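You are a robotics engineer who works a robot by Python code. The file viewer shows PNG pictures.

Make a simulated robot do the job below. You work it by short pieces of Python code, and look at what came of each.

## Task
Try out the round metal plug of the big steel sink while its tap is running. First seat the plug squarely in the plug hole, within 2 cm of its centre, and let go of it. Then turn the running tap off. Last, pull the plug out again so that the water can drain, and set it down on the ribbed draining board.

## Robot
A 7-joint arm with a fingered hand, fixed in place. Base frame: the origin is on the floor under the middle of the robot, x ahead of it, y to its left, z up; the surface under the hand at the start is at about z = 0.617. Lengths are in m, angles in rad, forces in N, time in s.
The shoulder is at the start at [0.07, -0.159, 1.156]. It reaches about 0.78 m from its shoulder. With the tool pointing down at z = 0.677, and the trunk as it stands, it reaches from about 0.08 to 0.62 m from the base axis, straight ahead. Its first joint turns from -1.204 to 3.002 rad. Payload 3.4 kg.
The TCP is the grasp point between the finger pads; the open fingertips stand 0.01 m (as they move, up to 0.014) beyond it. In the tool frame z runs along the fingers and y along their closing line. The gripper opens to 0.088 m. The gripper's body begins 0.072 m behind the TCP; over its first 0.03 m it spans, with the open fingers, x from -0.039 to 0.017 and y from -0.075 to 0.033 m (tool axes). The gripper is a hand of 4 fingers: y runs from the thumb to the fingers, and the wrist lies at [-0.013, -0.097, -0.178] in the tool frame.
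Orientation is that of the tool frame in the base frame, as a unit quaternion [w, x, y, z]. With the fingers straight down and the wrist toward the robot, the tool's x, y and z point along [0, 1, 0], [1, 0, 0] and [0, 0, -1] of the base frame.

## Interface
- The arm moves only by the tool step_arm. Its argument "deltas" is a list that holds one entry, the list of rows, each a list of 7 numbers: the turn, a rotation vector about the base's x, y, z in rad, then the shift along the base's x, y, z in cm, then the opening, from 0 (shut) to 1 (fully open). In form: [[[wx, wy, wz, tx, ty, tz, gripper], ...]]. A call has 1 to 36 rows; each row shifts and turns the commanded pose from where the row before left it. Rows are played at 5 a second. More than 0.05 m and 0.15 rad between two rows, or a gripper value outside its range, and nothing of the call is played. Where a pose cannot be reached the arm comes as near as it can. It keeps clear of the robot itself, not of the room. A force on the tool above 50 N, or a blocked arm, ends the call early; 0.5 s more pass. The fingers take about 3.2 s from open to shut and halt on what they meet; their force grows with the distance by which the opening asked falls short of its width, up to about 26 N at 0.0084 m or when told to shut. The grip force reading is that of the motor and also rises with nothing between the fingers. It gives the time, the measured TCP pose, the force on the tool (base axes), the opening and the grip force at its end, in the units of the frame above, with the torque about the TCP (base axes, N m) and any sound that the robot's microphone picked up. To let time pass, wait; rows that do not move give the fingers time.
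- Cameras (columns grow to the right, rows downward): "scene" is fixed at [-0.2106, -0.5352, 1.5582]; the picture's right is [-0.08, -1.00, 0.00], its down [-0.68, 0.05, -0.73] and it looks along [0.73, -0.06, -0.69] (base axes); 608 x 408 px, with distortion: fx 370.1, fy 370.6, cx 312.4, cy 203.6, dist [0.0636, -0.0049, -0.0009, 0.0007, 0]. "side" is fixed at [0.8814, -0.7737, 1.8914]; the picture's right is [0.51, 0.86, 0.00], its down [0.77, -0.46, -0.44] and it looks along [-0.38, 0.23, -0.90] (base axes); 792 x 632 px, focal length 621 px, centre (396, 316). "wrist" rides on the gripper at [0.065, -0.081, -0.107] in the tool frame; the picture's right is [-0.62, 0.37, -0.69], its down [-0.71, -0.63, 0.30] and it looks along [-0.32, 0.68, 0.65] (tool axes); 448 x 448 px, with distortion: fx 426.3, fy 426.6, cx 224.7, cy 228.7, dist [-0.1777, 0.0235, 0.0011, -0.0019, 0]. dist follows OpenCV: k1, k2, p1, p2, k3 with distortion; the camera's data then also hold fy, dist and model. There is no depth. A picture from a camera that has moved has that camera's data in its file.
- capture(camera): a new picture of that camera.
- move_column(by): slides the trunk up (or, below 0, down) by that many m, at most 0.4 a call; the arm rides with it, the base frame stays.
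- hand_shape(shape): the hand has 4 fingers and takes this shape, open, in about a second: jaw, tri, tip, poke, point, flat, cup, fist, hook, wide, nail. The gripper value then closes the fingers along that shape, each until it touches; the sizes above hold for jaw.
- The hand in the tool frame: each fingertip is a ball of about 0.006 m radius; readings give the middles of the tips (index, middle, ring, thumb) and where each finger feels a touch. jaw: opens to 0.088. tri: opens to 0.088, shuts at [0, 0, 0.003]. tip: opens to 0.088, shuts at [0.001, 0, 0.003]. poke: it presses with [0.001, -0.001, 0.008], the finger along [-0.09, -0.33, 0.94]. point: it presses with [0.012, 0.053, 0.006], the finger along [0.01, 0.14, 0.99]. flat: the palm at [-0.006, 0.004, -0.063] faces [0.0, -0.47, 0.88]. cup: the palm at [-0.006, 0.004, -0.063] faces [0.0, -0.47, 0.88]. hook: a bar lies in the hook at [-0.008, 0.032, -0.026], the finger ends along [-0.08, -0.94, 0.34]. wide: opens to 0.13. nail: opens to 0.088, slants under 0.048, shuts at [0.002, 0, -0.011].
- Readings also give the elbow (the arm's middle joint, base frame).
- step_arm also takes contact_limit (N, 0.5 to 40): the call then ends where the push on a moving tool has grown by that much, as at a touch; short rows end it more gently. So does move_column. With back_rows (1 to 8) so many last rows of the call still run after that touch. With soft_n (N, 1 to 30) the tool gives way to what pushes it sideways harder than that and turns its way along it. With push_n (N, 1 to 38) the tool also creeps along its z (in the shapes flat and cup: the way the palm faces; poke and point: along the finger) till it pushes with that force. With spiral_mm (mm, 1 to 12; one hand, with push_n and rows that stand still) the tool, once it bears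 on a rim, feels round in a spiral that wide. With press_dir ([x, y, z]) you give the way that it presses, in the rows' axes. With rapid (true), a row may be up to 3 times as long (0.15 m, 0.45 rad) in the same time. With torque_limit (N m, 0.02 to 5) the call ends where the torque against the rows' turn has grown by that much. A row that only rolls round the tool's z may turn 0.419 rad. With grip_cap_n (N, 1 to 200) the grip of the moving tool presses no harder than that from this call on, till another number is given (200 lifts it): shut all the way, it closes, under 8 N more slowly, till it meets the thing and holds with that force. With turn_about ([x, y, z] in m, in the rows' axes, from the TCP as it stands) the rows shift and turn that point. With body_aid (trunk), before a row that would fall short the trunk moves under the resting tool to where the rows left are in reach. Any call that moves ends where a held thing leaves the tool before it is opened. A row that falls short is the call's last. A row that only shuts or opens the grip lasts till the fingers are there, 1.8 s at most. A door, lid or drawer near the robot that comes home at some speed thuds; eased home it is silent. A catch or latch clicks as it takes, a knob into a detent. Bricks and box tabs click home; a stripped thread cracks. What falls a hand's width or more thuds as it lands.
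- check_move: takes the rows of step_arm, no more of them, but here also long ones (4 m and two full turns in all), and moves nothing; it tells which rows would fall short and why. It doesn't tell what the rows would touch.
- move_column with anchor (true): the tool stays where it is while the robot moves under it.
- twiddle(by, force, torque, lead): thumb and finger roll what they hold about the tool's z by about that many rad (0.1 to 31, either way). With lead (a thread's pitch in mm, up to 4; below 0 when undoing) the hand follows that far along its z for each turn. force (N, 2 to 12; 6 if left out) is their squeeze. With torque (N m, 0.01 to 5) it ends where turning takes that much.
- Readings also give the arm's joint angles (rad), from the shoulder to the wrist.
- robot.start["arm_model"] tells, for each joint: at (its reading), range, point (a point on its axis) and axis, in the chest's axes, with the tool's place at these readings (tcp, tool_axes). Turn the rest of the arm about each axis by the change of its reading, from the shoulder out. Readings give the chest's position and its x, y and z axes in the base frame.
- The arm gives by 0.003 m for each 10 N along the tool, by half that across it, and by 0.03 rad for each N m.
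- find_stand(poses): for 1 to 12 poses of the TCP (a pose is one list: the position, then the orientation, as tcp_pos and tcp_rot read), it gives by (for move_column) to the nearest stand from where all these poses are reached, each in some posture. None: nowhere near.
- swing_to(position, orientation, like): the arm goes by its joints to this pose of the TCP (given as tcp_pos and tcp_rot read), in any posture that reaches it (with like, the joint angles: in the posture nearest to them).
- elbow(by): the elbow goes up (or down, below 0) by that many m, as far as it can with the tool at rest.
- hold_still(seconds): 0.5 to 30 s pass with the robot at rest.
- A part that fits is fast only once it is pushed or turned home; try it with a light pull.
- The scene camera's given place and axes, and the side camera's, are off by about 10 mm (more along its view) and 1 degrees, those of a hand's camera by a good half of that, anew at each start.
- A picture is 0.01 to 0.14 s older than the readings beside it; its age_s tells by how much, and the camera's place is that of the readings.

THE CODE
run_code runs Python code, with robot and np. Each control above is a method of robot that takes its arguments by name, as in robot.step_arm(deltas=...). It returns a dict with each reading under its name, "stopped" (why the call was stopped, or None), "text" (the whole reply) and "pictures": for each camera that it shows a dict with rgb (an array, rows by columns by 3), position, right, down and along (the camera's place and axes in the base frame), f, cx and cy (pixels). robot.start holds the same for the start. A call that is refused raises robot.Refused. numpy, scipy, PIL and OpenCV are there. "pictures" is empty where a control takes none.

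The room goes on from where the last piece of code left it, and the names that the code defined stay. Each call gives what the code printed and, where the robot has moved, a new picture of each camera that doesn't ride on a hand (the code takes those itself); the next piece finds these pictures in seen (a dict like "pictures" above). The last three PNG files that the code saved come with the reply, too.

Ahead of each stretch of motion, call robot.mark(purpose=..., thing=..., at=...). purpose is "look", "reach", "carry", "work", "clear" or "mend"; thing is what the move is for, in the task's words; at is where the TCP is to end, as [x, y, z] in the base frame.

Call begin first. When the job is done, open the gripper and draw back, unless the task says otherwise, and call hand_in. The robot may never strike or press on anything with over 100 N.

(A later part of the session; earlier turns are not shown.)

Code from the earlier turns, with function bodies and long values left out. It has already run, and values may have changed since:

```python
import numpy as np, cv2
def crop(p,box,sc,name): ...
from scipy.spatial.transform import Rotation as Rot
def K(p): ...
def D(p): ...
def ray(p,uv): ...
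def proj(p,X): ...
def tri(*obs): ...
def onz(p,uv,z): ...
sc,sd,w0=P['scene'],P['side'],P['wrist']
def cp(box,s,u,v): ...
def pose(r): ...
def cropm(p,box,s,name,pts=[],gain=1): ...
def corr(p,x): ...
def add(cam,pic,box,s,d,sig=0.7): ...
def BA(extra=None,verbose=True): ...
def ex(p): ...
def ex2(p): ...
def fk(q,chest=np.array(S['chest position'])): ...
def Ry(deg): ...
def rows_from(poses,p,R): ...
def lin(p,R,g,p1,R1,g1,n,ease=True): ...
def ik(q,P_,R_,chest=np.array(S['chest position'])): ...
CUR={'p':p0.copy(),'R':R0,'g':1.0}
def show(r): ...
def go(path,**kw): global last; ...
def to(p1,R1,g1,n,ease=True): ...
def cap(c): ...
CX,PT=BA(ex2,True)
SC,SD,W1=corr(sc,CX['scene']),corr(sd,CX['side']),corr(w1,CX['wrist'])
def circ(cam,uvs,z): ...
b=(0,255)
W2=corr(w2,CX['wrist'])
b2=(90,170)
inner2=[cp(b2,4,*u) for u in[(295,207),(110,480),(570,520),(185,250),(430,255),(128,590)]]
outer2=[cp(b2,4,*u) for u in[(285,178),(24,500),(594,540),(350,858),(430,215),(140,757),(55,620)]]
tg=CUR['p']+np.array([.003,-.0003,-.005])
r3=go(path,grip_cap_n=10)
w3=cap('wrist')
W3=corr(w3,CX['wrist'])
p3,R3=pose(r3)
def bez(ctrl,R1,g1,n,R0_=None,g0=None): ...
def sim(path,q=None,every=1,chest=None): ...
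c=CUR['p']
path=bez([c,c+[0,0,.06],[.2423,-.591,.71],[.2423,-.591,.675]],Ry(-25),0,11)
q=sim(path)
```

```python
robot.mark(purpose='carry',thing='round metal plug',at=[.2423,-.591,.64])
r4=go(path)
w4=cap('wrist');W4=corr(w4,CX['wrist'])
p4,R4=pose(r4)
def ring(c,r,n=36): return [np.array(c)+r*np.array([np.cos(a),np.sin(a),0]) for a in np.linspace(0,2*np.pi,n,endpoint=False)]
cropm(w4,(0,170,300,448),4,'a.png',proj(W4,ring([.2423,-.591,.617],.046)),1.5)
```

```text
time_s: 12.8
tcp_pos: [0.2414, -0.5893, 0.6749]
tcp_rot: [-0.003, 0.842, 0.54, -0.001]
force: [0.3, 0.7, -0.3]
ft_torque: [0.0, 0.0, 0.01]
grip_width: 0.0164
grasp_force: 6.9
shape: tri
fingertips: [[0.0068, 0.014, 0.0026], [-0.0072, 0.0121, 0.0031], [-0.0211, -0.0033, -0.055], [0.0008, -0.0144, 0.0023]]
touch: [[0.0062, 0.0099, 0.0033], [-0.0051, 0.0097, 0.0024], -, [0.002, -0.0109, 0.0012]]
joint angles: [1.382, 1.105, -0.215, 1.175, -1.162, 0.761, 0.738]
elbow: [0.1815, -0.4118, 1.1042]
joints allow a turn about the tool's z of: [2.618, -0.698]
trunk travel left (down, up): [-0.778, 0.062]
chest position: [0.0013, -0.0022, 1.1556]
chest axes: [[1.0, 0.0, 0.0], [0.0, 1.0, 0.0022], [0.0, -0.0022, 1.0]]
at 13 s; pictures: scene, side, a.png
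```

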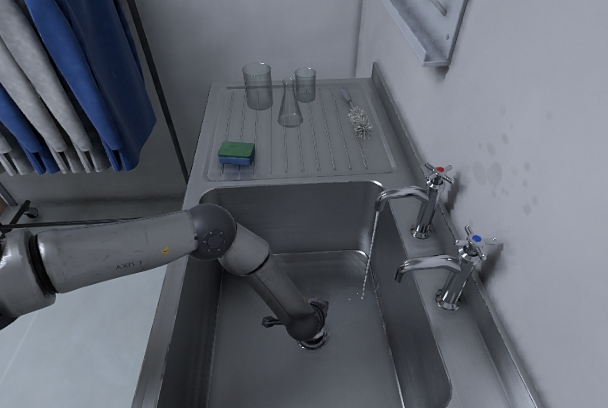

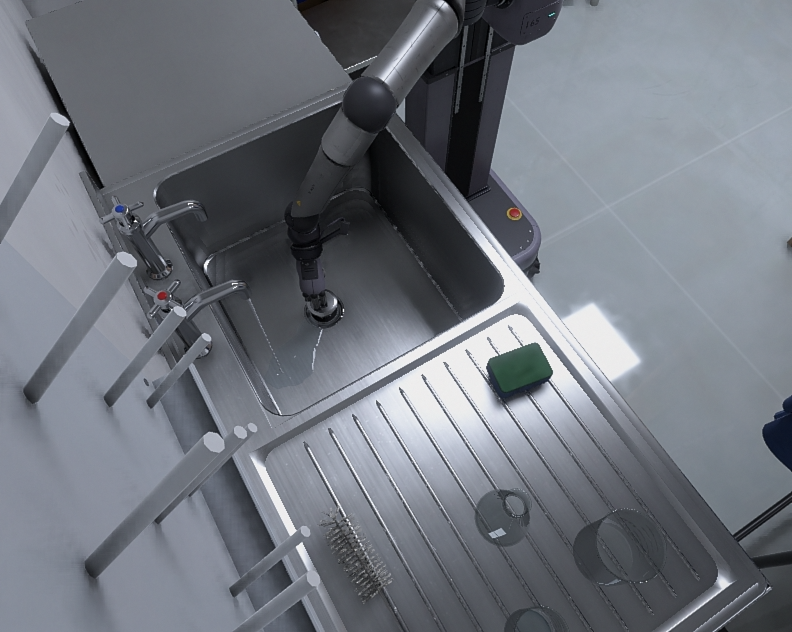

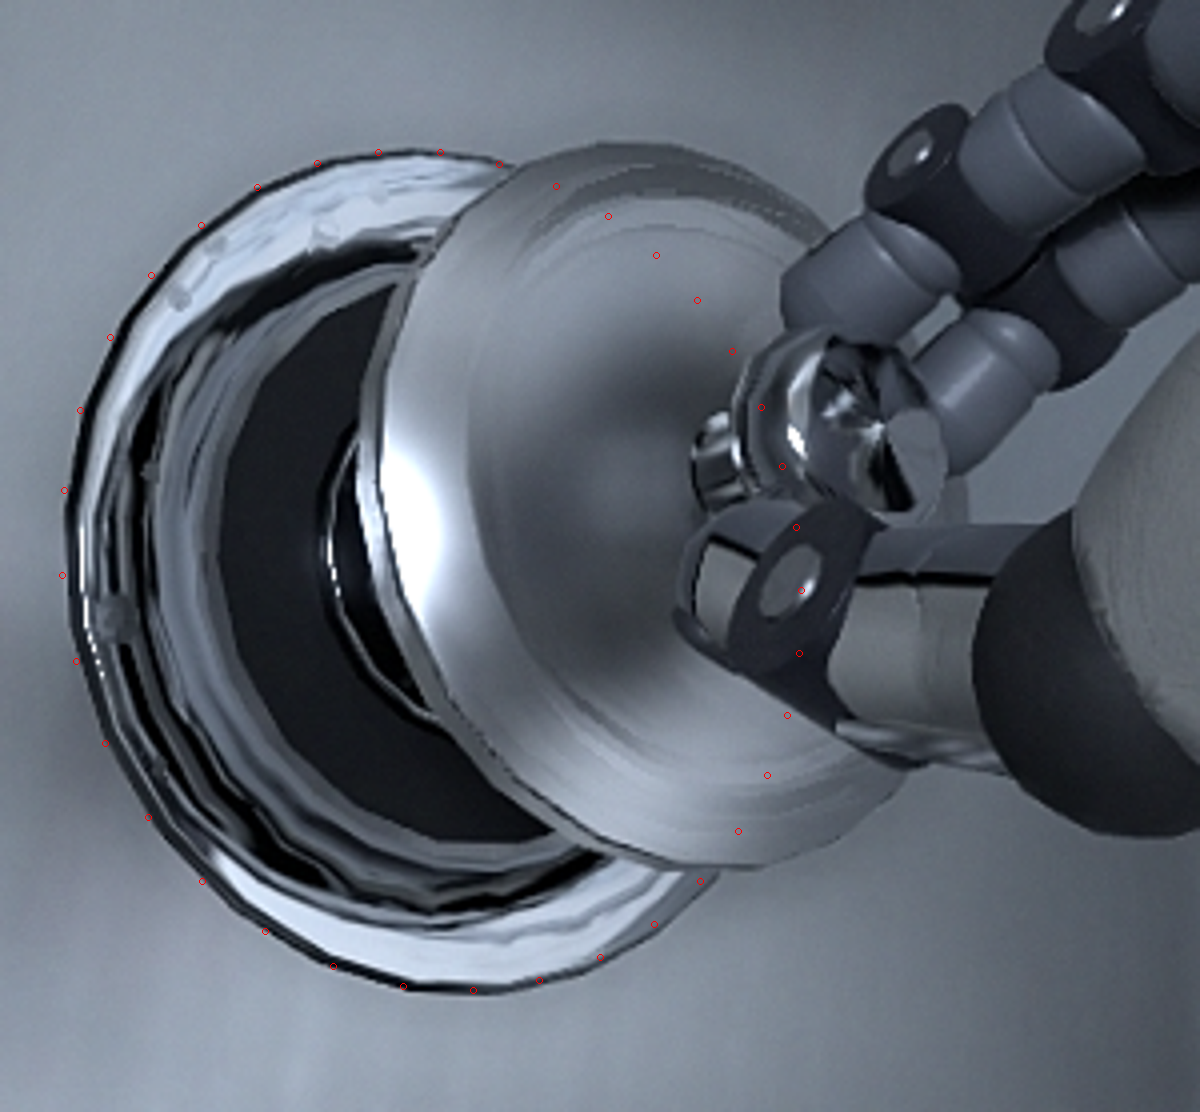

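```python
b4=(0,170)
fl=[cp(b4,4,*u) for u in[(420,149),(250,190),(150,285),(66,520),(105,742),(265,933),(475,995),(650,932),(715,878)]]
for z in(.615,.617,.619):print(z,circ(W4,fl,z))
hc=circ(W4,fl,.617)[0]
off=R4.apply(R3.inv().apply(np.array([.2962,-.4326,p3[2]])-p3));print(off)
d=np.r_[hc-(p4+off)[:2],0];print(d)
robot.mark(purpose='carry',thing='round metal plug',at=[float(hc[0]),float(hc[1]),.638])
a=CUR['p']+d+[0,0,-.02]
path=to(a,Ry(-25),0,4,False)+lin(a,Ry(-25),0,a+[0,0,-.027],Ry(-25),0,9,False)
r5=go(path,contact_limit=3)
w5=cap('wrist');W5=corr(w5,CX['wrist'])
cropm(w5,(0,140,300,448),3,'a.png',proj(W5,ring([*hc,.617],.046)),1.5)
```

```text
0.615 (array([ 0.2431, -0.5928]), np.float64(0.047), np.float64(0.0002))
0.617 (array([ 0.2424, -0.5917]), np.float64(0.0464), np.float64(0.00019))
0.619 (array([ 0.2417, -0.5906]), np.float64(0.0459), np.float64(0.00019))
[-0.0006 -0.0008  0.    ]
[ 0.0016 -0.0016  0.    ]
time_s: 15.7
tcp_pos: [0.2435, -0.5917, 0.6389]
tcp_rot: [-0.002, 0.842, 0.54, -0.001]
force: [0.4, -0.4, -0.3]
ft_torque: [0.02, -0.03, 0.0]
grip_width: 0.0168
grasp_force: 8.6
shape: tri
fingertips: [[0.008, 0.0137, 0.0027], [-0.0076, 0.0119, 0.0016], [-0.0211, -0.0033, -0.055], [-0.0001, -0.0133, 0.0024]]
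touch: [[0.006, 0.0101, 0.0038], [-0.0035, 0.0089, 0.002], -, [0.0015, -0.0091, 0.0018]]
joint angles: [1.065, 1.031, -0.021, 0.981, -1.105, 0.77, 0.824]
elbow: [0.1823, -0.4006, 1.0607]
joints allow a turn about the tool's z of: [2.269, -0.524]
trunk travel left (down, up): [-0.778, 0.062]
chest position: [0.0013, -0.002, 1.1556]
chest axes: [[1.0, 0.0, 0.0], [0.0, 1.0, 0.0021], [0.0, -0.0021, 1.0]]
stopped in row 12: the force on the tool changed by as much as was asked; the commanded pose now lies on the row's line, as far along as the tool got
at 16 s; pictures: scene, side, a.png
```

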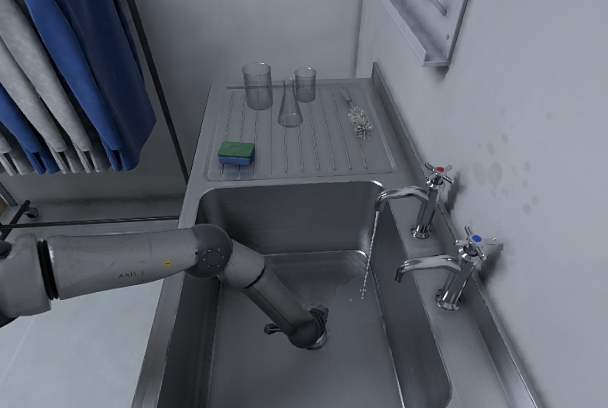

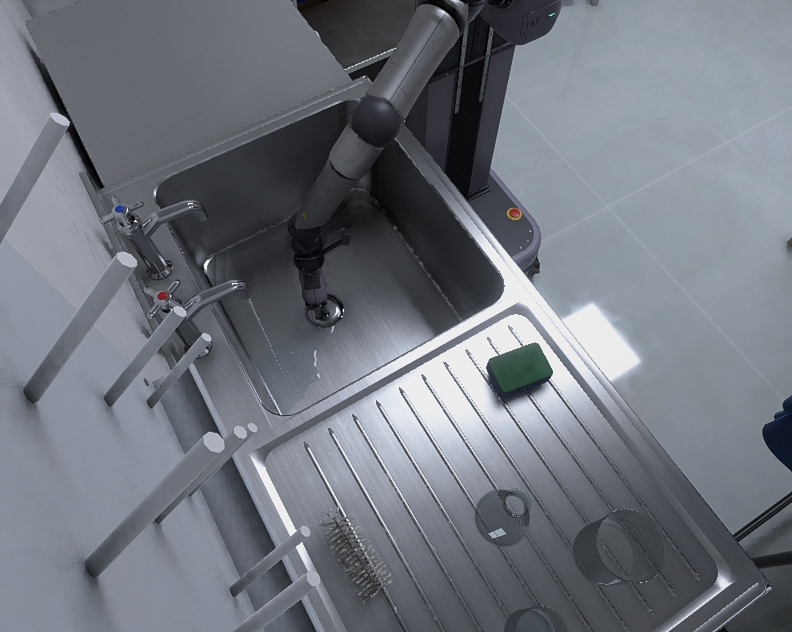

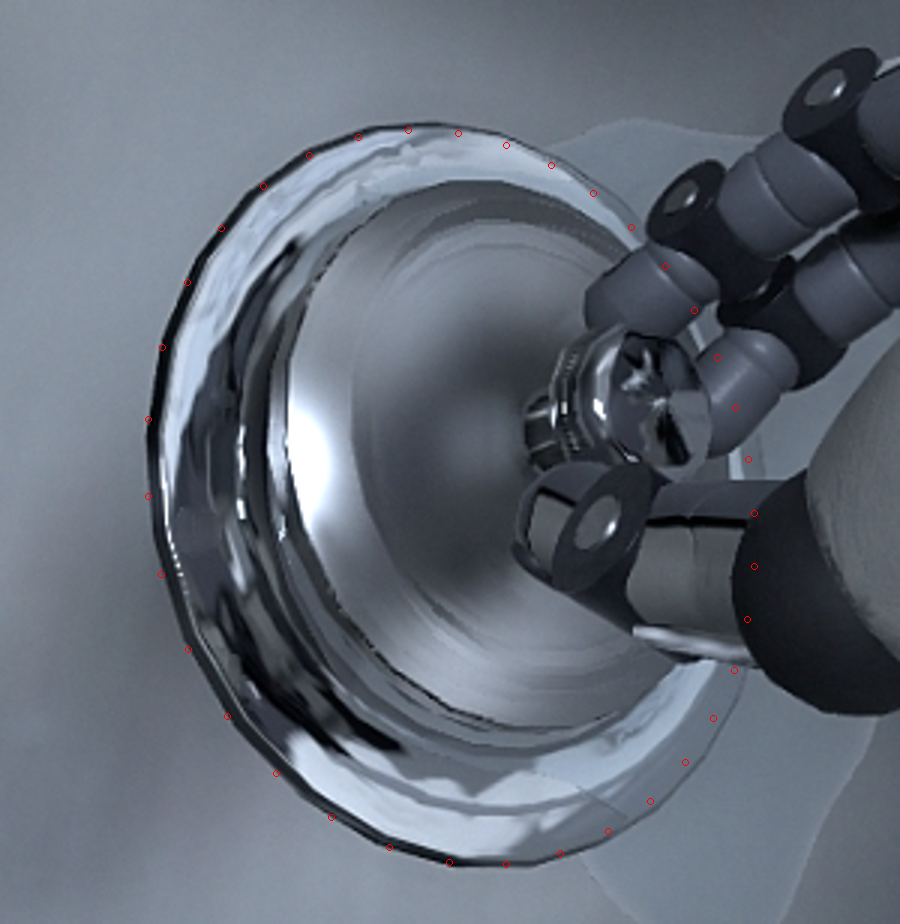

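```python
b5=(0,140)
fl5=[cp(b5,3,*u) for u in[(430,122),(310,155),(215,235),(148,420),(190,650),(335,812),(505,868),(655,805),(745,680),(600,188)]]
o5=[cp(b5,3,*u) for u in[(490,197),(286,440),(340,612),(440,705),(540,730),(620,712),(600,228),(727,460)]]
for z in(.615,.617,.619,.621):print(z,circ(W5,fl5,z),circ(W5,o5,z))
# tap cross
SC,SD=corr(sc,CX['scene']),corr(sd,CX['side'])
A=(360,145);B=(85,180)
arms=[]
for a_,b_ in[((552,222),(298,542)),((408,200),(466,508)),((548,125),(325,685))]:
    X=tri((SC,cp(A,6,*a_)),(SD,cp(B,5,*b_)))[0];v=X-PT['red'];print(X,np.degrees(np.arctan2(v[1],v[0])),np.linalg.norm(v[:2]))
for a_,b_ in[((570,588),(290,118)),((815,572),(76,208)),((748,685),(143,85))]:
    X=tri((SC,cp(A,6,*a_)),(SD,cp(B,5,*b_)))[0];v=X-PT['blue'];print(X,np.degrees(np.arctan2(v[1],v[0])),np.linalg.norm(v[:2]))
print('upstand foot',onz(SC,(371,78),.905),onz(SD,(103,195),.905))
cropm(seen['side'],(135,270,195,330),14,'a.png',[],1.2)
cropm(seen['scene'],(412,152,462,202),16,'b.png',[],1.2)
```

```text
0.615 (array([ 0.2439, -0.5943]), np.float64(0.0477), np.float64(0.00039)) (array([ 0.2483, -0.5977]), np.float64(0.0358), np.float64(0.0005))
0.617 (array([ 0.2431, -0.5929]), np.float64(0.047), np.float64(0.00038)) (array([ 0.2474, -0.5962]), np.float64(0.0352), np.float64(0.00049))
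0.619 (array([ 0.2423, -0.5915]), np.float64(0.0462), np.float64(0.00037)) (array([ 0.2466, -0.5948]), np.float64(0.0347), np.float64(0.00048))
0.621 (array([ 0.2415, -0.5901]), np.float64(0.0455), np.float64(0.00037)) (array([ 0.2457, -0.5933]), np.float64(0.0341), np.float64(0.00048))
[ 0.3012 -0.8659  1.0796] -150.34795645547786 0.034267357840332024
[ 0.3153 -0.8207  1.0798] 119.11910394555046 0.032231696171826175
[ 0.3492 -0.8786  1.0803] -58.419632692673524 0.03482816098238383
[ 0.152  -0.8148  1.0786] 88.87387929309389 0.03398669060104886
[ 0.1518 -0.8836  1.0799] -89.29013370777906 0.0348250974391799
[ 0.1161 -0.8497  1.079 ] -178.50744941738063 0.03519632379505405
upstand foot [ 1.1017 -0.8859  0.905 ] [-0.0606 -0.8814  0.905 ]
at 16 s; pictures: a.png, b.png
```

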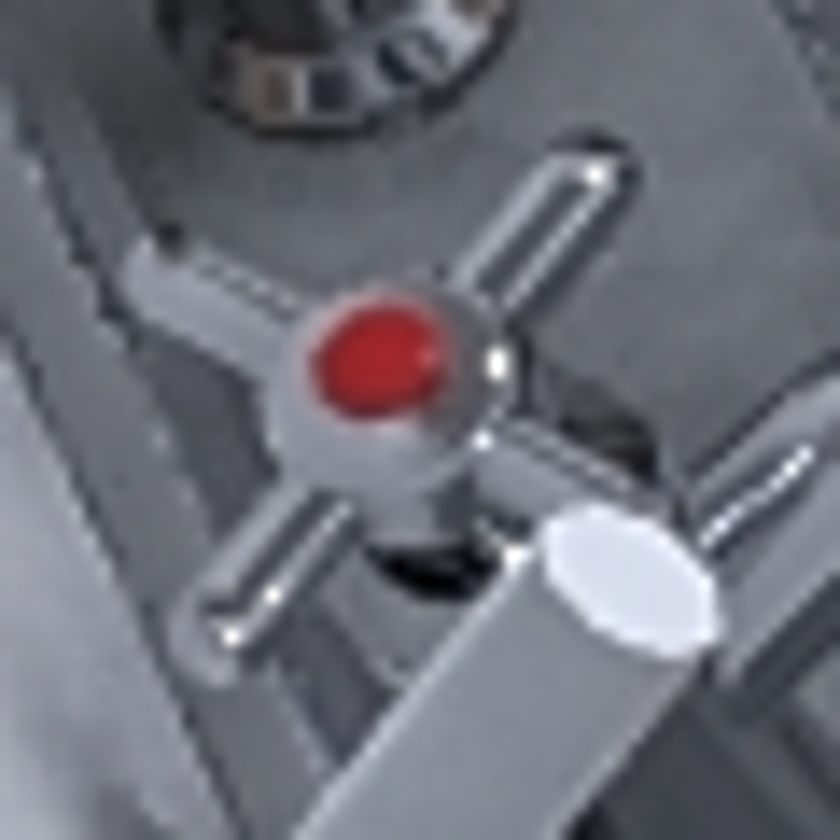

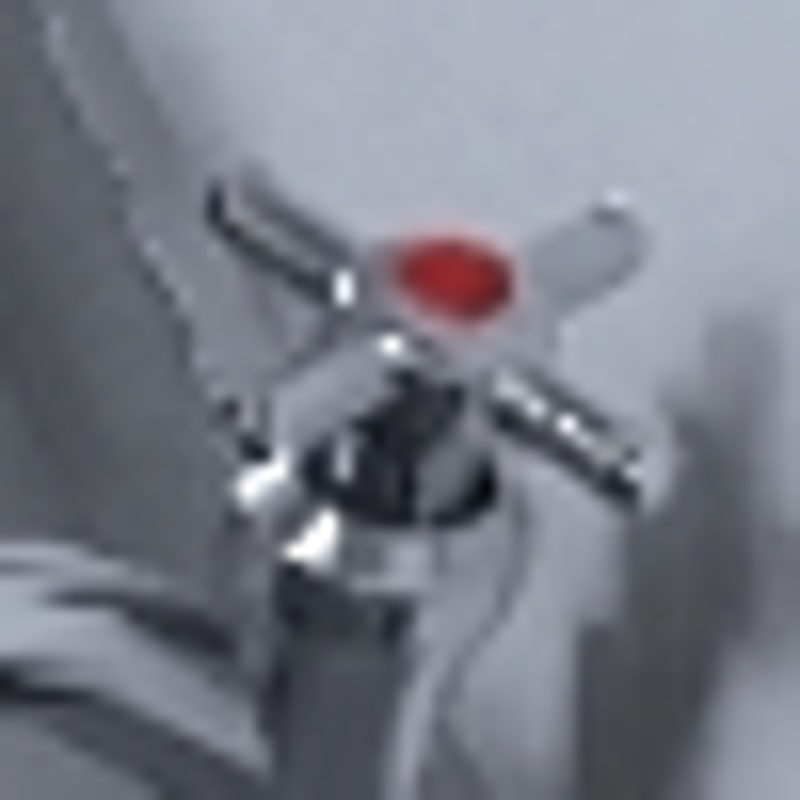

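```python
CUR['R']=Ry(-25)
TAP=np.array([.3312,-.849,1.080])
def Rt(az,tilt): return Ry(az)*Rot.from_euler('x',-tilt,degrees=True)
RT=Rt(-70,20);print(RT.as_matrix().T)
TIP=np.array([.012,.052,0.])
def tipat(deg,r,z): return np.array([TAP[0]+r*np.cos(np.radians(deg)),TAP[1]+r*np.sin(np.radians(deg)),z])
def tcp_for(X,R=None): return X-(RT if R is None else R).apply(TIP)
def quat(R): q=R.as_quat();return [float(q[3]),*map(float,q[:3])]
print(robot.find_stand(poses=[[*map(float,TAP),*quat(Ry(-70))]])['text'])
pre=tcp_for(tipat(155,.032,1.078)+np.array([-.012,.035,.05]))
print(pre)
c=CUR['p']
path=[(c,CUR['R'],.4)]
up=lin(c,CUR['R'],.4,c+[0,0,.04],CUR['R'],.4,2,False);up[0]=(c+[0,0,.015],CUR['R'],.4)
c2=c+[0,0,.04]
def bez2(ctrl,Ra,Rb,g0,g1,n,v0=1.,v1=.4):
    from math import comb
    ctrl=np.array(ctrl,float);m=len(ctrl)-1;rv=(Rb*Ra.inv()).as_rotvec()
    ts=np.linspace(0,1,400);C=sum(comb(m,k)*(ts**k*(1-ts)**(m-k))[:,None]*ctrl[k] for k in range(m+1))
    L=np.r_[0,np.cumsum(np.linalg.norm(np.diff(C,axis=0),axis=1))];L/=L[-1]
    v=np.interp(np.linspace(0,1,n),[0,.25,.7,1],[v0,1,1,v1]);ss=np.cumsum(v)/v.sum()
    return [(np.array([np.interp(s,L,C[:,k]) for k in range(3)]),Rot.from_rotvec(rv*s)*Ra,g0+(g1-g0)*s) for s in ss]
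path+=up+bez2([c2,c2+[0,0,.3],[.25,-.60,pre[2]+.02],pre],CUR['R'],RT,.4,.4,15,.75,.35)
q=sim(path,every=2)
arc=[(tcp_for(tipat(a_,.027,1.077)),RT,.4) for a_ in range(150,10,-15)]
sim(arc,q,every=3)
rows=np.array(rows_from(path+arc,CUR['p'],CUR['R']));print(np.linalg.norm(rows[:,3:6],axis=1))
print(robot.check_move(deltas=[rows.tolist()])['text'])
```

```text
[[ 0.9397  0.342   0.    ]
 [ 0.3214 -0.883   0.342 ]
 [ 0.117  -0.3214 -0.9397]]
by: None
[ 0.2622 -0.7587  1.1102]
[ 0.244 -0.592  0.639] [ 1.04  1.03 -0.01  0.97 -1.1   0.77  0.83] 0.0 el [ 0.181 -0.399  1.059] wr [ 0.15  -0.562  0.817] cam [ 0.198 -0.499  0.746]
[ 0.244 -0.592  0.679] [ 1.37  1.08 -0.24  1.17 -1.14  0.78  0.76] 0.0 el [ 0.188 -0.41   1.105] wr [ 0.15  -0.562  0.857] cam [ 0.198 -0.499  0.786]
[ 0.244 -0.592  0.744] [ 1.77  0.97 -0.67  1.47 -0.98  0.86  0.72] 0.0 el [ 0.216 -0.4    1.163] wr [ 0.149 -0.548  0.918] cam [ 0.204 -0.491  0.847]
[ 0.244 -0.593  0.822] [ 2.01  0.78 -0.96  1.73 -0.89  0.94  0.8 ] 0.0 el [ 0.242 -0.373  1.219] wr [ 0.149 -0.532  0.99 ] cam [ 0.213 -0.485  0.919]
[ 0.245 -0.597  0.905] [ 2.19  0.59 -1.18  1.91 -0.89  0.94  0.94] 0.0 el [ 0.256 -0.336  1.273] wr [ 0.153 -0.517  1.067] cam [ 0.224 -0.482  0.996]
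[ 0.247 -0.609  0.987] [ 2.32  0.41 -1.34  1.97 -0.98  0.87  1.14] 0.0 el [ 0.256 -0.296  1.318] wr [ 0.16  -0.511  1.142] cam [ 0.237 -0.487  1.073]
[ 0.251 -0.638  1.065] [ 2.4   0.32 -1.46  1.89 -1.16  0.76  1.43] 0.0 el [ 0.248 -0.273  1.343] wr [ 0.171 -0.524  1.212] cam [ 0.253 -0.513  1.145]
[ 0.257 -0.696  1.108] [ 2.38  0.4  -1.51  1.63 -1.31  0.67  1.74] 0.0 el [ 0.242 -0.294  1.334] wr [ 0.185 -0.568  1.248] cam [ 0.27  -0.569  1.184]
[ 0.261 -0.744  1.112] [ 2.33  0.53 -1.5   1.4  -1.38  0.6   1.93] 0.0 el [ 0.237 -0.325  1.312] wr [ 0.195 -0.608  1.247] cam [ 0.281 -0.616  1.185]
[ 0.262 -0.759  1.11 ] [ 2.31  0.57 -1.5   1.32 -1.4   0.58  1.99] 0.0 el [ 0.235 -0.335  1.303] wr [ 0.198 -0.62   1.244] cam [ 0.285 -0.631  1.183]
[ 0.28  -0.794  1.059] [ 2.18  0.75 -1.37  1.1  -1.4   0.51  2.06] 0.0 el [ 0.227 -0.369  1.259] wr [ 0.216 -0.655  1.193] cam [ 0.302 -0.666  1.132]
[ 0.296 -0.781  1.059] [ 2.18  0.69 -1.35  1.15 -1.38  0.48  2.05] 0.0 el [ 0.238 -0.358  1.264] wr [ 0.232 -0.643  1.193] cam [ 0.319 -0.653  1.132]
[ 0.317 -0.784  1.059] [ 2.12  0.69 -1.34  1.08 -1.45  0.47  2.18] 0.0 el [ 0.244 -0.358  1.254] wr [ 0.253 -0.645  1.193] cam [ 0.339 -0.656  1.132]
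[ 0.329 -0.8    1.059] [ 2.02  0.76 -1.35  0.9  -1.55  0.5   2.39] 0.0 el [ 0.239 -0.372  1.231] wr [ 0.265 -0.662  1.193] cam [ 0.352 -0.672  1.132]
[0.     1.5    2.5    3.1233 3.4208 3.7182 4.0157 4.1644 4.1643 4.164
 4.1633 4.1613 4.1543 4.0112 3.3744 2.7415 2.1009 1.4573 6.4328 0.7048
 0.7048 0.7048 0.7048 0.7048 0.7048 0.7048 0.7048 0.7048]
every row is in reach
fingertips at the last pose, as now bent (base frame): [[0.342, -0.811, 1.062], [0.326, -0.814, 1.062], [0.302, -0.786, 1.11], [0.325, -0.79, 1.053]]
at 16 s; pictures: scene, side
```

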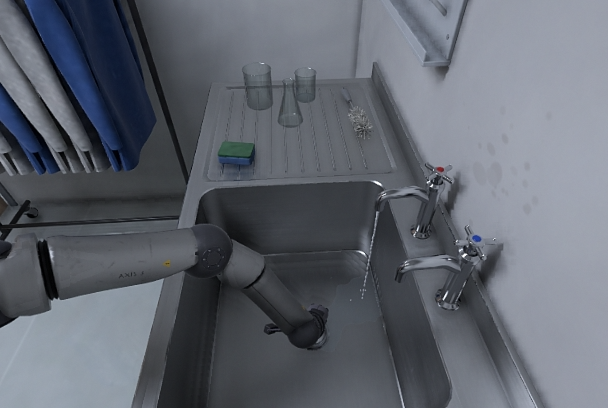

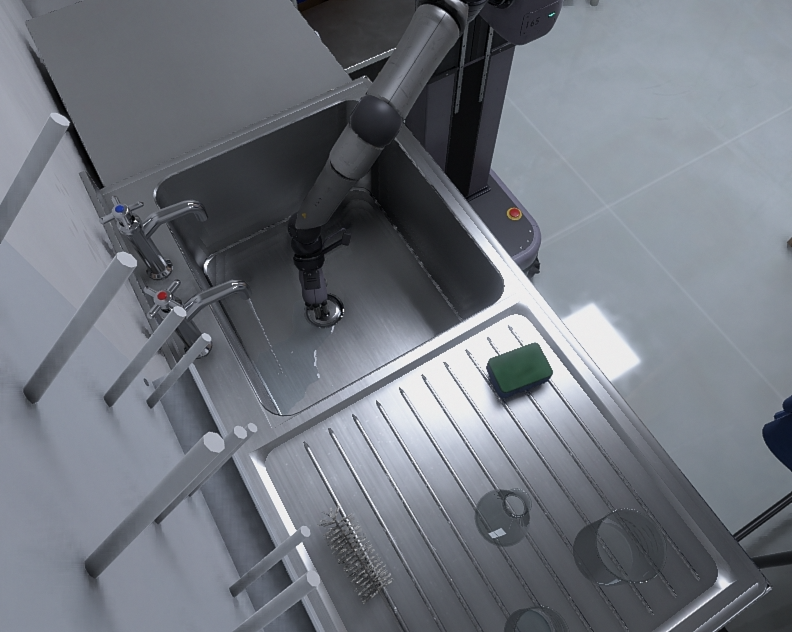

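```python
robot.mark(purpose='clear',thing='round metal plug',at=[*map(float,c2)])
r6=go(path[:3])
w6=cap('wrist');W6=corr(w6,CX['wrist'])
cropm(w6,(0,170,300,448),3,'a.png',[],1.5)
assert not r6['stopped'] and r6['grip_width']>.028
robot.mark(purpose='reach',thing='running tap',at=[*map(float,tcp_for(tipat(155,.03,1.077)))])
r7=go(path[3:])
assert not r7['stopped']
r7=robot.hand_shape(shape='point');show(r7);CUR['g']=1.0
w7=cap('wrist');W7=corr(w7,CX['wrist'])
p7,R7=pose(r7);tips7=p7+R7.apply(r7['fingertips']);print(tips7)
cropm(w7,(0,0,448,448),2,'b.png',proj(W7,[PT['red'],*[tipat(a_,.034,1.08) for a_ in(30,120,210,300)],*tips7]),1.3)
```

```text
time_s: 17.6
tcp_pos: [0.2429, -0.592, 0.6789]
tcp_rot: [-0.001, 0.842, 0.539, -0.001]
force: [-1.1, 1.2, -0.2]
ft_torque: [-0.04, -0.01, 0.01]
grip_width: 0.0361
grasp_force: 0.0
shape: tri
fingertips: [[0.0074, 0.0233, 0.0032], [-0.0071, 0.0242, 0.0032], [-0.0207, -0.0057, -0.0471], [-0.0008, -0.0235, 0.0021]]
joint angles: [1.407, 1.105, -0.23, 1.18, -1.169, 0.754, 0.74]
elbow: [0.1856, -0.4114, 1.1099]
joints allow a turn about the tool's z of: [2.618, -0.698]
trunk travel left (down, up): [-0.778, 0.062]
chest position: [0.0011, -0.0019, 1.1556]
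chest axes: [[1.0, 0.0, 0.0001], [0.0, 1.0, 0.002], [-0.0001, -0.002, 1.0]]
time_s: 21.2
tcp_pos: [0.2625, -0.7585, 1.11]
tcp_rot: [0.17, 0.97, 0.173, 0.028]
force: [0.0, 0.1, 0.1]
ft_torque: [-0.01, 0.01, 0.0]
grip_width: 0.0361
grasp_force: 0.2
shape: tri
fingertips: [[0.0074, 0.0233, 0.0032], [-0.0071, 0.0242, 0.0032], [-0.0207, -0.0057, -0.0471], [-0.0008, -0.0235, 0.0021]]
joint angles: [2.419, 0.571, -1.45, 1.332, -1.501, 0.499, 1.976]
elbow: [0.2171, -0.3327, 1.3204]
joints allow a turn about the tool's z of: [0.524, -1.222]
trunk travel left (down, up): [-0.778, 0.062]
chest position: [0.0014, -0.0019, 1.1556]
chest axes: [[1.0, 0.0, -0.0001], [0.0, 1.0, 0.002], [0.0001, -0.002, 1.0]]
time_s: 22.8
tcp_pos: [0.2627, -0.7589, 1.1095]
tcp_rot: [0.171, 0.97, 0.173, 0.028]
force: [-1.0, 0.5, -0.2]
ft_torque: [0.0, 0.0, 0.02]
grip_width: 0.0
grasp_force: 0.0
shape: point
fingertips: [[0.0117, 0.0538, -0.0017], [-0.0087, -0.0064, -0.0437], [-0.0205, -0.0082, -0.0484], [0.0161, 0.0285, -0.0231]]
joint angles: [2.419, 0.572, -1.45, 1.33, -1.499, 0.499, 1.972]
elbow: [0.2171, -0.3327, 1.3204]
trunk travel left (down, up): [-0.778, 0.062]
chest position: [0.0014, -0.002, 1.1556]
chest axes: [[1.0, 0.0, -0.0001], [0.0, 1.0, 0.002], [0.0001, -0.002, 1.0]]
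[[ 0.291  -0.8018  1.1294]
 [ 0.2475 -0.7422  1.1484]
 [ 0.2353 -0.7432  1.1523]
 [ 0.2845 -0.771   1.1409]]
at 23 s; pictures: scene, side, a.png, b.png
```

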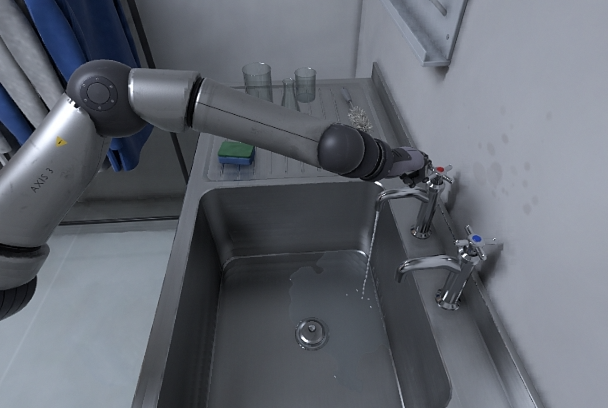

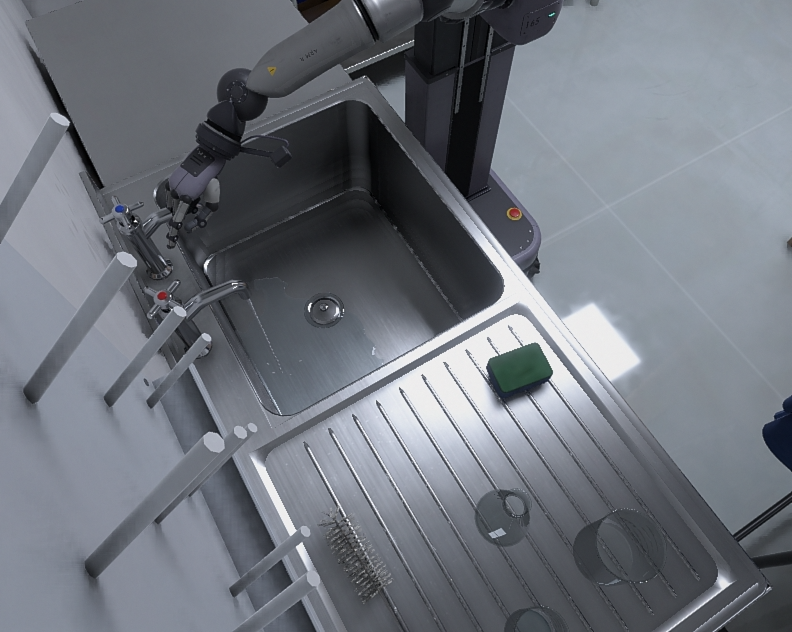

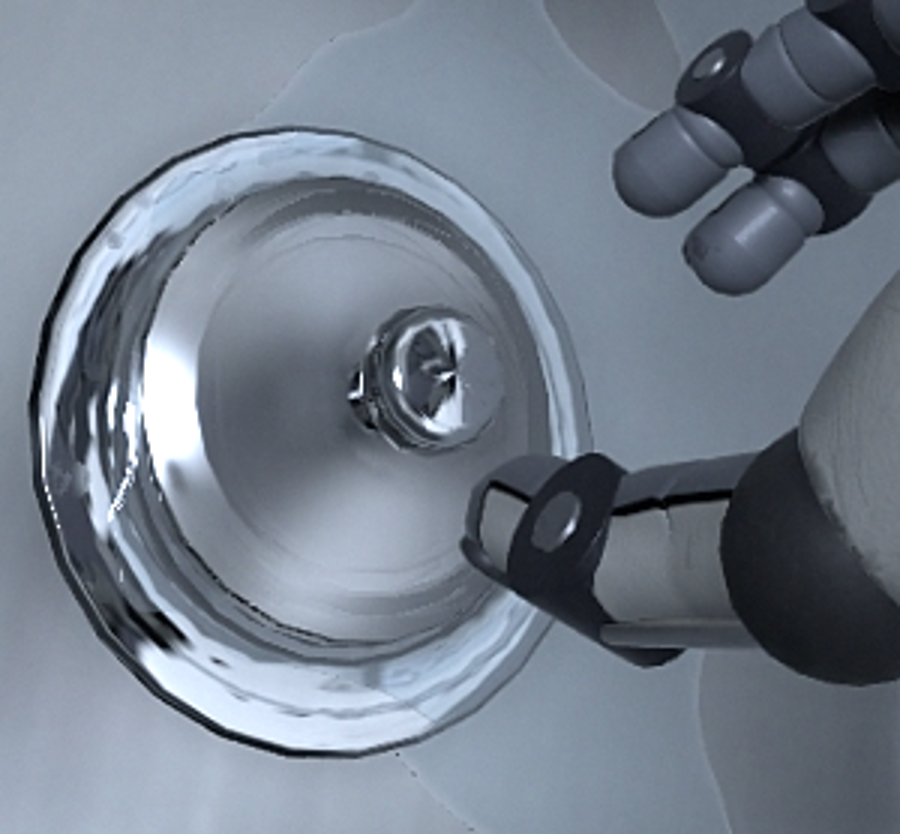

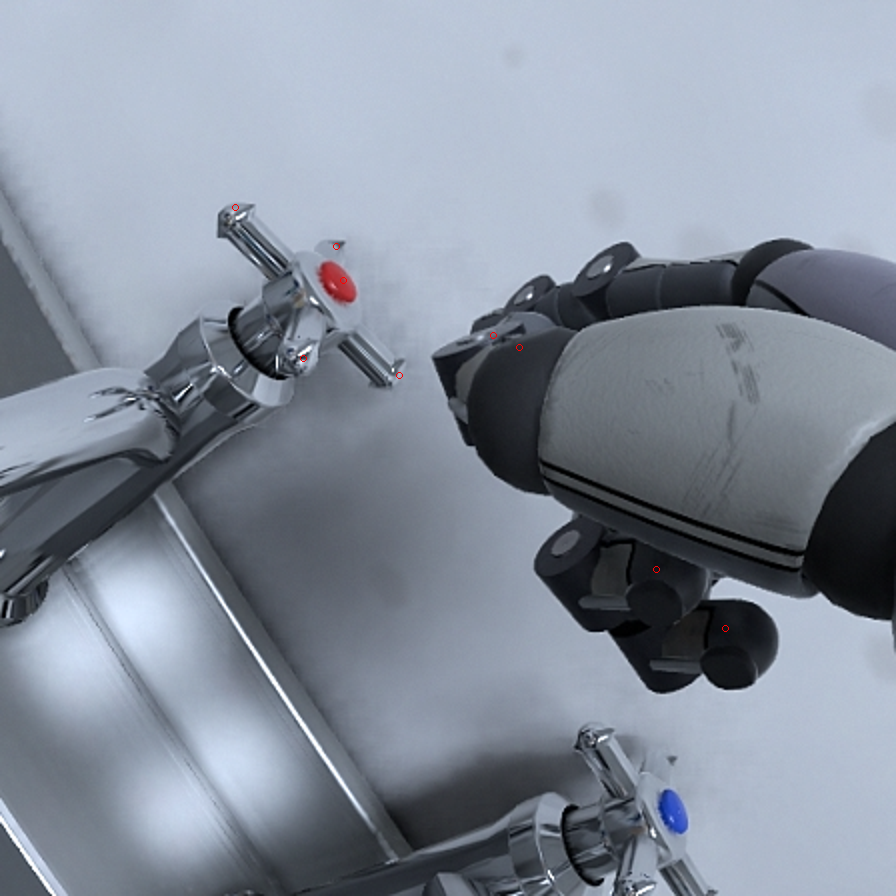

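```python
X,e=tri((W7,cp((0,0),2,337,282)),(SD,cp((85,180),5,385,578)),(SC,cp((360,145),6,482,146)));print(X,e)
print(tri((W7,cp((0,0),2,337,282)),(SD,cp((85,180),5,385,578))))
TAP=np.array([X[0],X[1],X[2]-.008]);TIP=np.array([.0117,.0538,-.0017])
zt=TAP[2]-.002
st=tcp_for(tipat(158,.028,zt))
robot.mark(purpose='reach',thing='running tap',at=[*map(float,st)])
r8=go(to(st,RT,1,5))
w8=cap('wrist');cropm(w8,(100,40,400,340),3,'a.png',[],1.2)
p8,R8=pose(r8);t8=p8+R8.apply(r8['fingertips'][0]);print(t8,tipat(158,.028,zt))
assert not r8['stopped'] and np.linalg.norm(r8['force'])<3
arc=[(tcp_for(tipat(a_,.027,zt)),RT,1) for a_ in(148,139,131,123,116,111)]
robot.mark(purpose='work',thing='running tap',at=[*map(float,arc[-1][0])])
r9=go(arc,contact_limit=10)
w9=cap('wrist');cropm(w9,(0,0,448,448),2,'b.png',[],1.2)
def tipang(r):
    p,R=pose(r);t=p+R.apply(r['fingertips'][0])-TAP;return np.degrees(np.arctan2(t[1],t[0])),np.linalg.norm(t[:2]),t[2]
print(tipang(r9))
cropm(cap('side'),(120,230,300,400),5,'c.png',[],1.2)
```

```text
[ 0.3312 -0.8489  1.0872] [0.001, 0.0006, 0.0008]
(array([ 0.331 , -0.8485,  1.0868]), [0.0007, 0.0007])
time_s: 24.4
tcp_pos: [0.2772, -0.7965, 1.057]
tcp_rot: [0.17, 0.97, 0.172, 0.03]
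force: [0.1, 0.6, 0.6]
ft_torque: [0.0, 0.02, 0.0]
grip_width: 0.0805
grasp_force: 0.1
shape: point
fingertips: [[0.0118, 0.0525, 0.0005], [-0.0081, -0.0067, -0.0478], [-0.0212, -0.0081, -0.0528], [0.0154, 0.0267, -0.0221]]
joint angles: [2.286, 0.761, -1.332, 1.098, -1.494, 0.44, 2.028]
elbow: [0.2124, -0.372, 1.2698]
joints allow a turn about the tool's z of: [0.175, -0.873]
trunk travel left (down, up): [-0.778, 0.062]
chest position: [0.0015, -0.0021, 1.1556]
chest axes: [[1.0, 0.0, -0.0002], [0.0, 1.0, 0.0021], [0.0002, -0.0021, 1.0]]
[ 0.3053 -0.839   1.0744] [ 0.3052 -0.8384  1.0772]
time_s: 26.2
tcp_pos: [0.2868, -0.7831, 1.0581]
tcp_rot: [0.169, 0.971, 0.164, 0.032]
force: [-5.6, -4.4, 1.0]
ft_torque: [0.08, -0.1, -0.43]
grip_width: 0.0
grasp_force: 0.1
shape: point
fingertips: [[0.0064, 0.0553, -0.0005], [-0.0081, -0.0067, -0.0478], [-0.0212, -0.0081, -0.0528], [0.0154, 0.0267, -0.0221]]
touch: [[0.0095, 0.0521, -0.0026], -, -, -]
joint angles: [2.283, 0.7, -1.307, 1.168, -1.466, 0.405, 2.018]
elbow: [0.2223, -0.3594, 1.2789]
joints allow a turn about the tool's z of: [0.175, -0.873]
trunk travel left (down, up): [-0.778, 0.062]
chest position: [-0.0013, -0.0039, 1.1554]
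chest axes: [[1.0, -0.0004, 0.0016], [0.0004, 1.0, 0.0032], [-0.0016, -0.0032, 1.0]]
(np.float64(138.50935358108705), np.float64(0.02849440292156305), np.float64(-0.0018537900692747744))
at 26 s; pictures: scene, side, a.png, b.png, c.png
```

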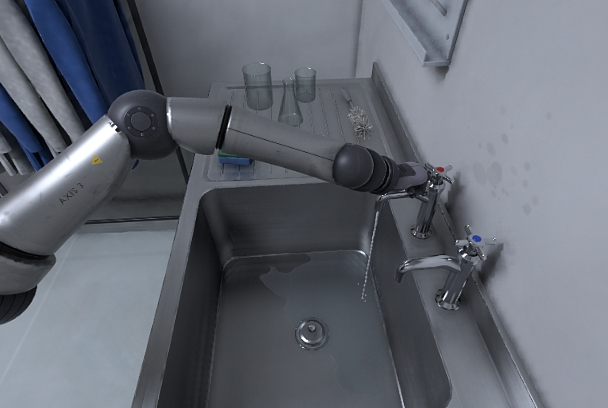

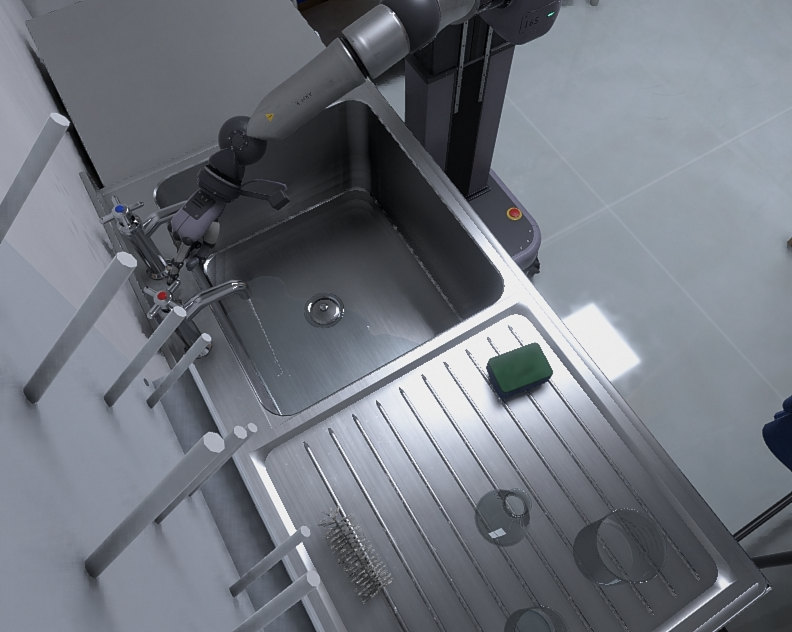

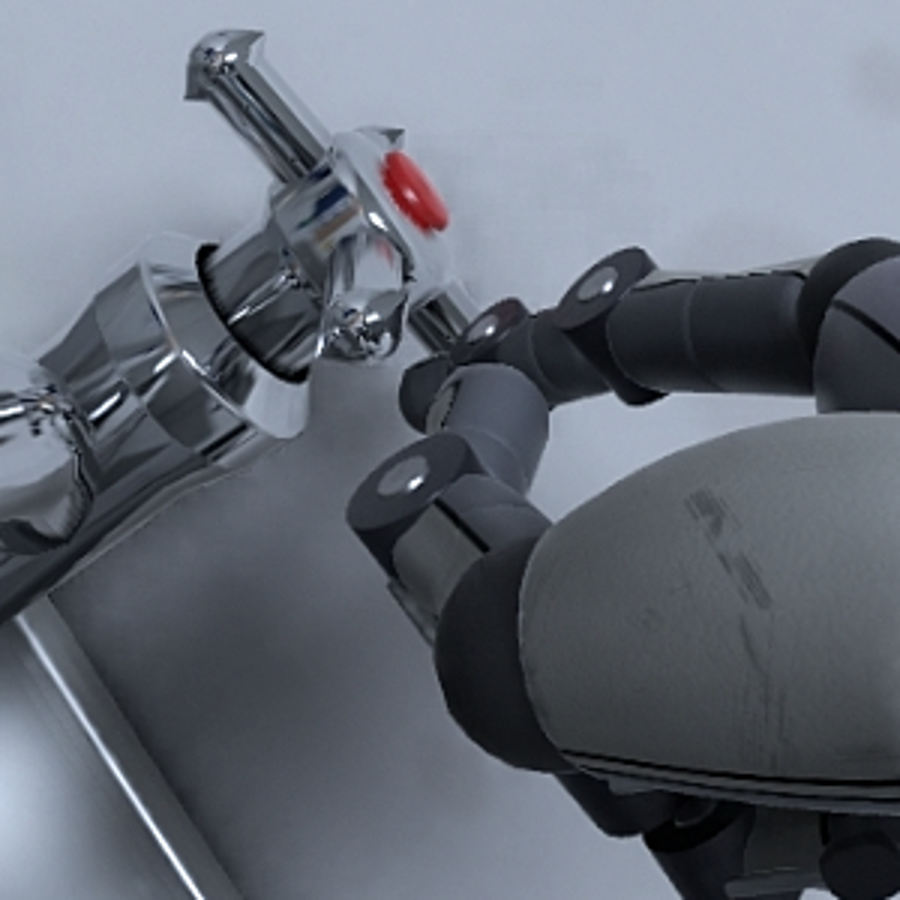

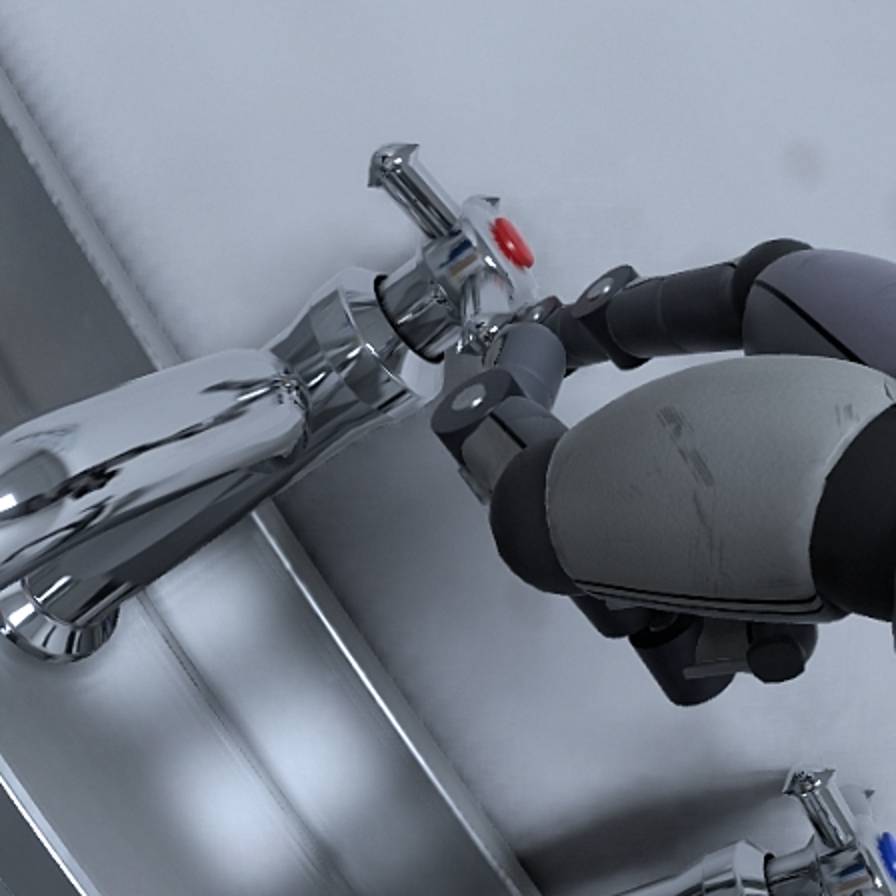

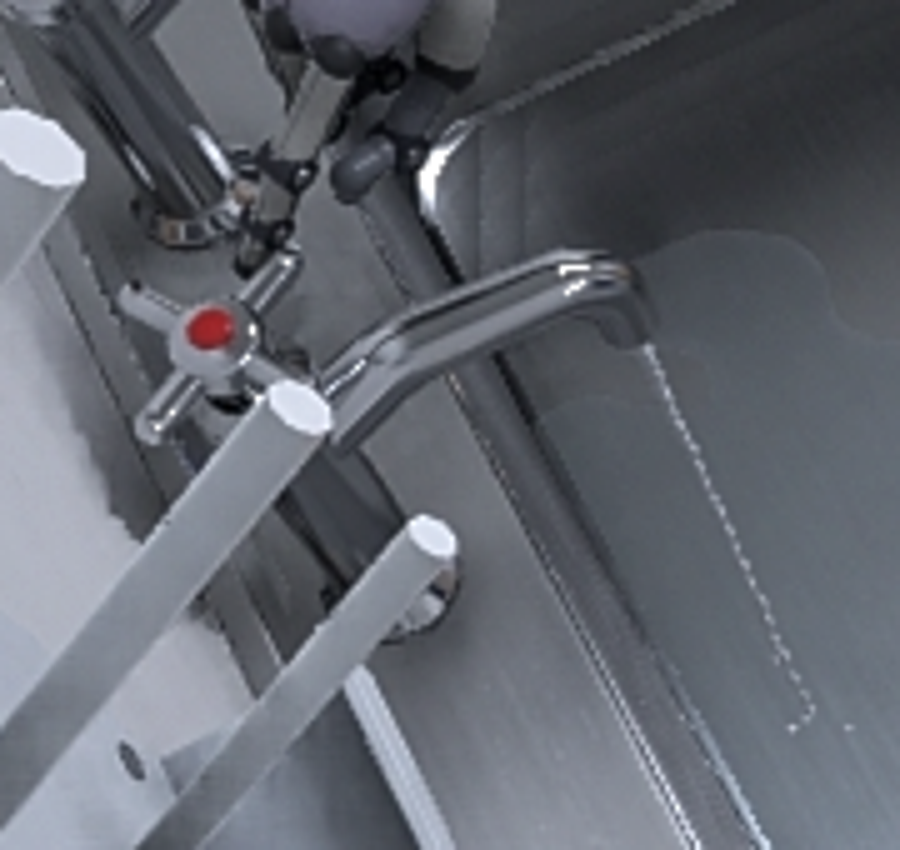

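```python
def dirv(a): return np.array([np.cos(np.radians(a)),np.sin(np.radians(a)),0])
tg=CUR['p']+.009*dirv(22)
robot.mark(purpose='work',thing='running tap',at=[*map(float,tg)])
r10=go(to(tg,RT,1,3,False),contact_limit=8)
print(tipang(r10))
w10=cap('wrist');cropm(w10,(100,40,400,340),3,'b.png',[],1.2)
cropm(cap('side'),(120,230,300,400),5,'c.png',[],1.2)
```

```text
time_s: 27.4
tcp_pos: [0.293, -0.7792, 1.0566]
tcp_rot: [0.171, 0.972, 0.159, 0.033]
force: [-10.1, -5.2, 2.3]
ft_torque: [0.0, -0.25, -0.65]
grip_width: 0.0804
grasp_force: 0.1
shape: point
fingertips: [[0.01, 0.0523, -0.0006], [-0.0081, -0.0067, -0.0478], [-0.0212, -0.0081, -0.0528], [0.0154, 0.0267, -0.0221]]
touch: [[0.0134, 0.055, -0.0004], -, -, -]
joint angles: [2.267, 0.684, -1.295, 1.175, -1.468, 0.387, 2.042]
elbow: [0.2274, -0.3584, 1.2796]
joints allow a turn about the tool's z of: [0.175, -1.047]
trunk travel left (down, up): [-0.778, 0.062]
chest position: [-0.0026, -0.0027, 1.1552]
chest axes: [[1.0, -0.0003, 0.0028], [0.0003, 1.0, 0.003], [-0.0028, -0.003, 1.0]]
(np.float64(116.47552390753094), np.float64(0.029569309298777175), np.float64(-0.004020806742419225))
at 28 s; pictures: scene, side, b.png, c.png
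```

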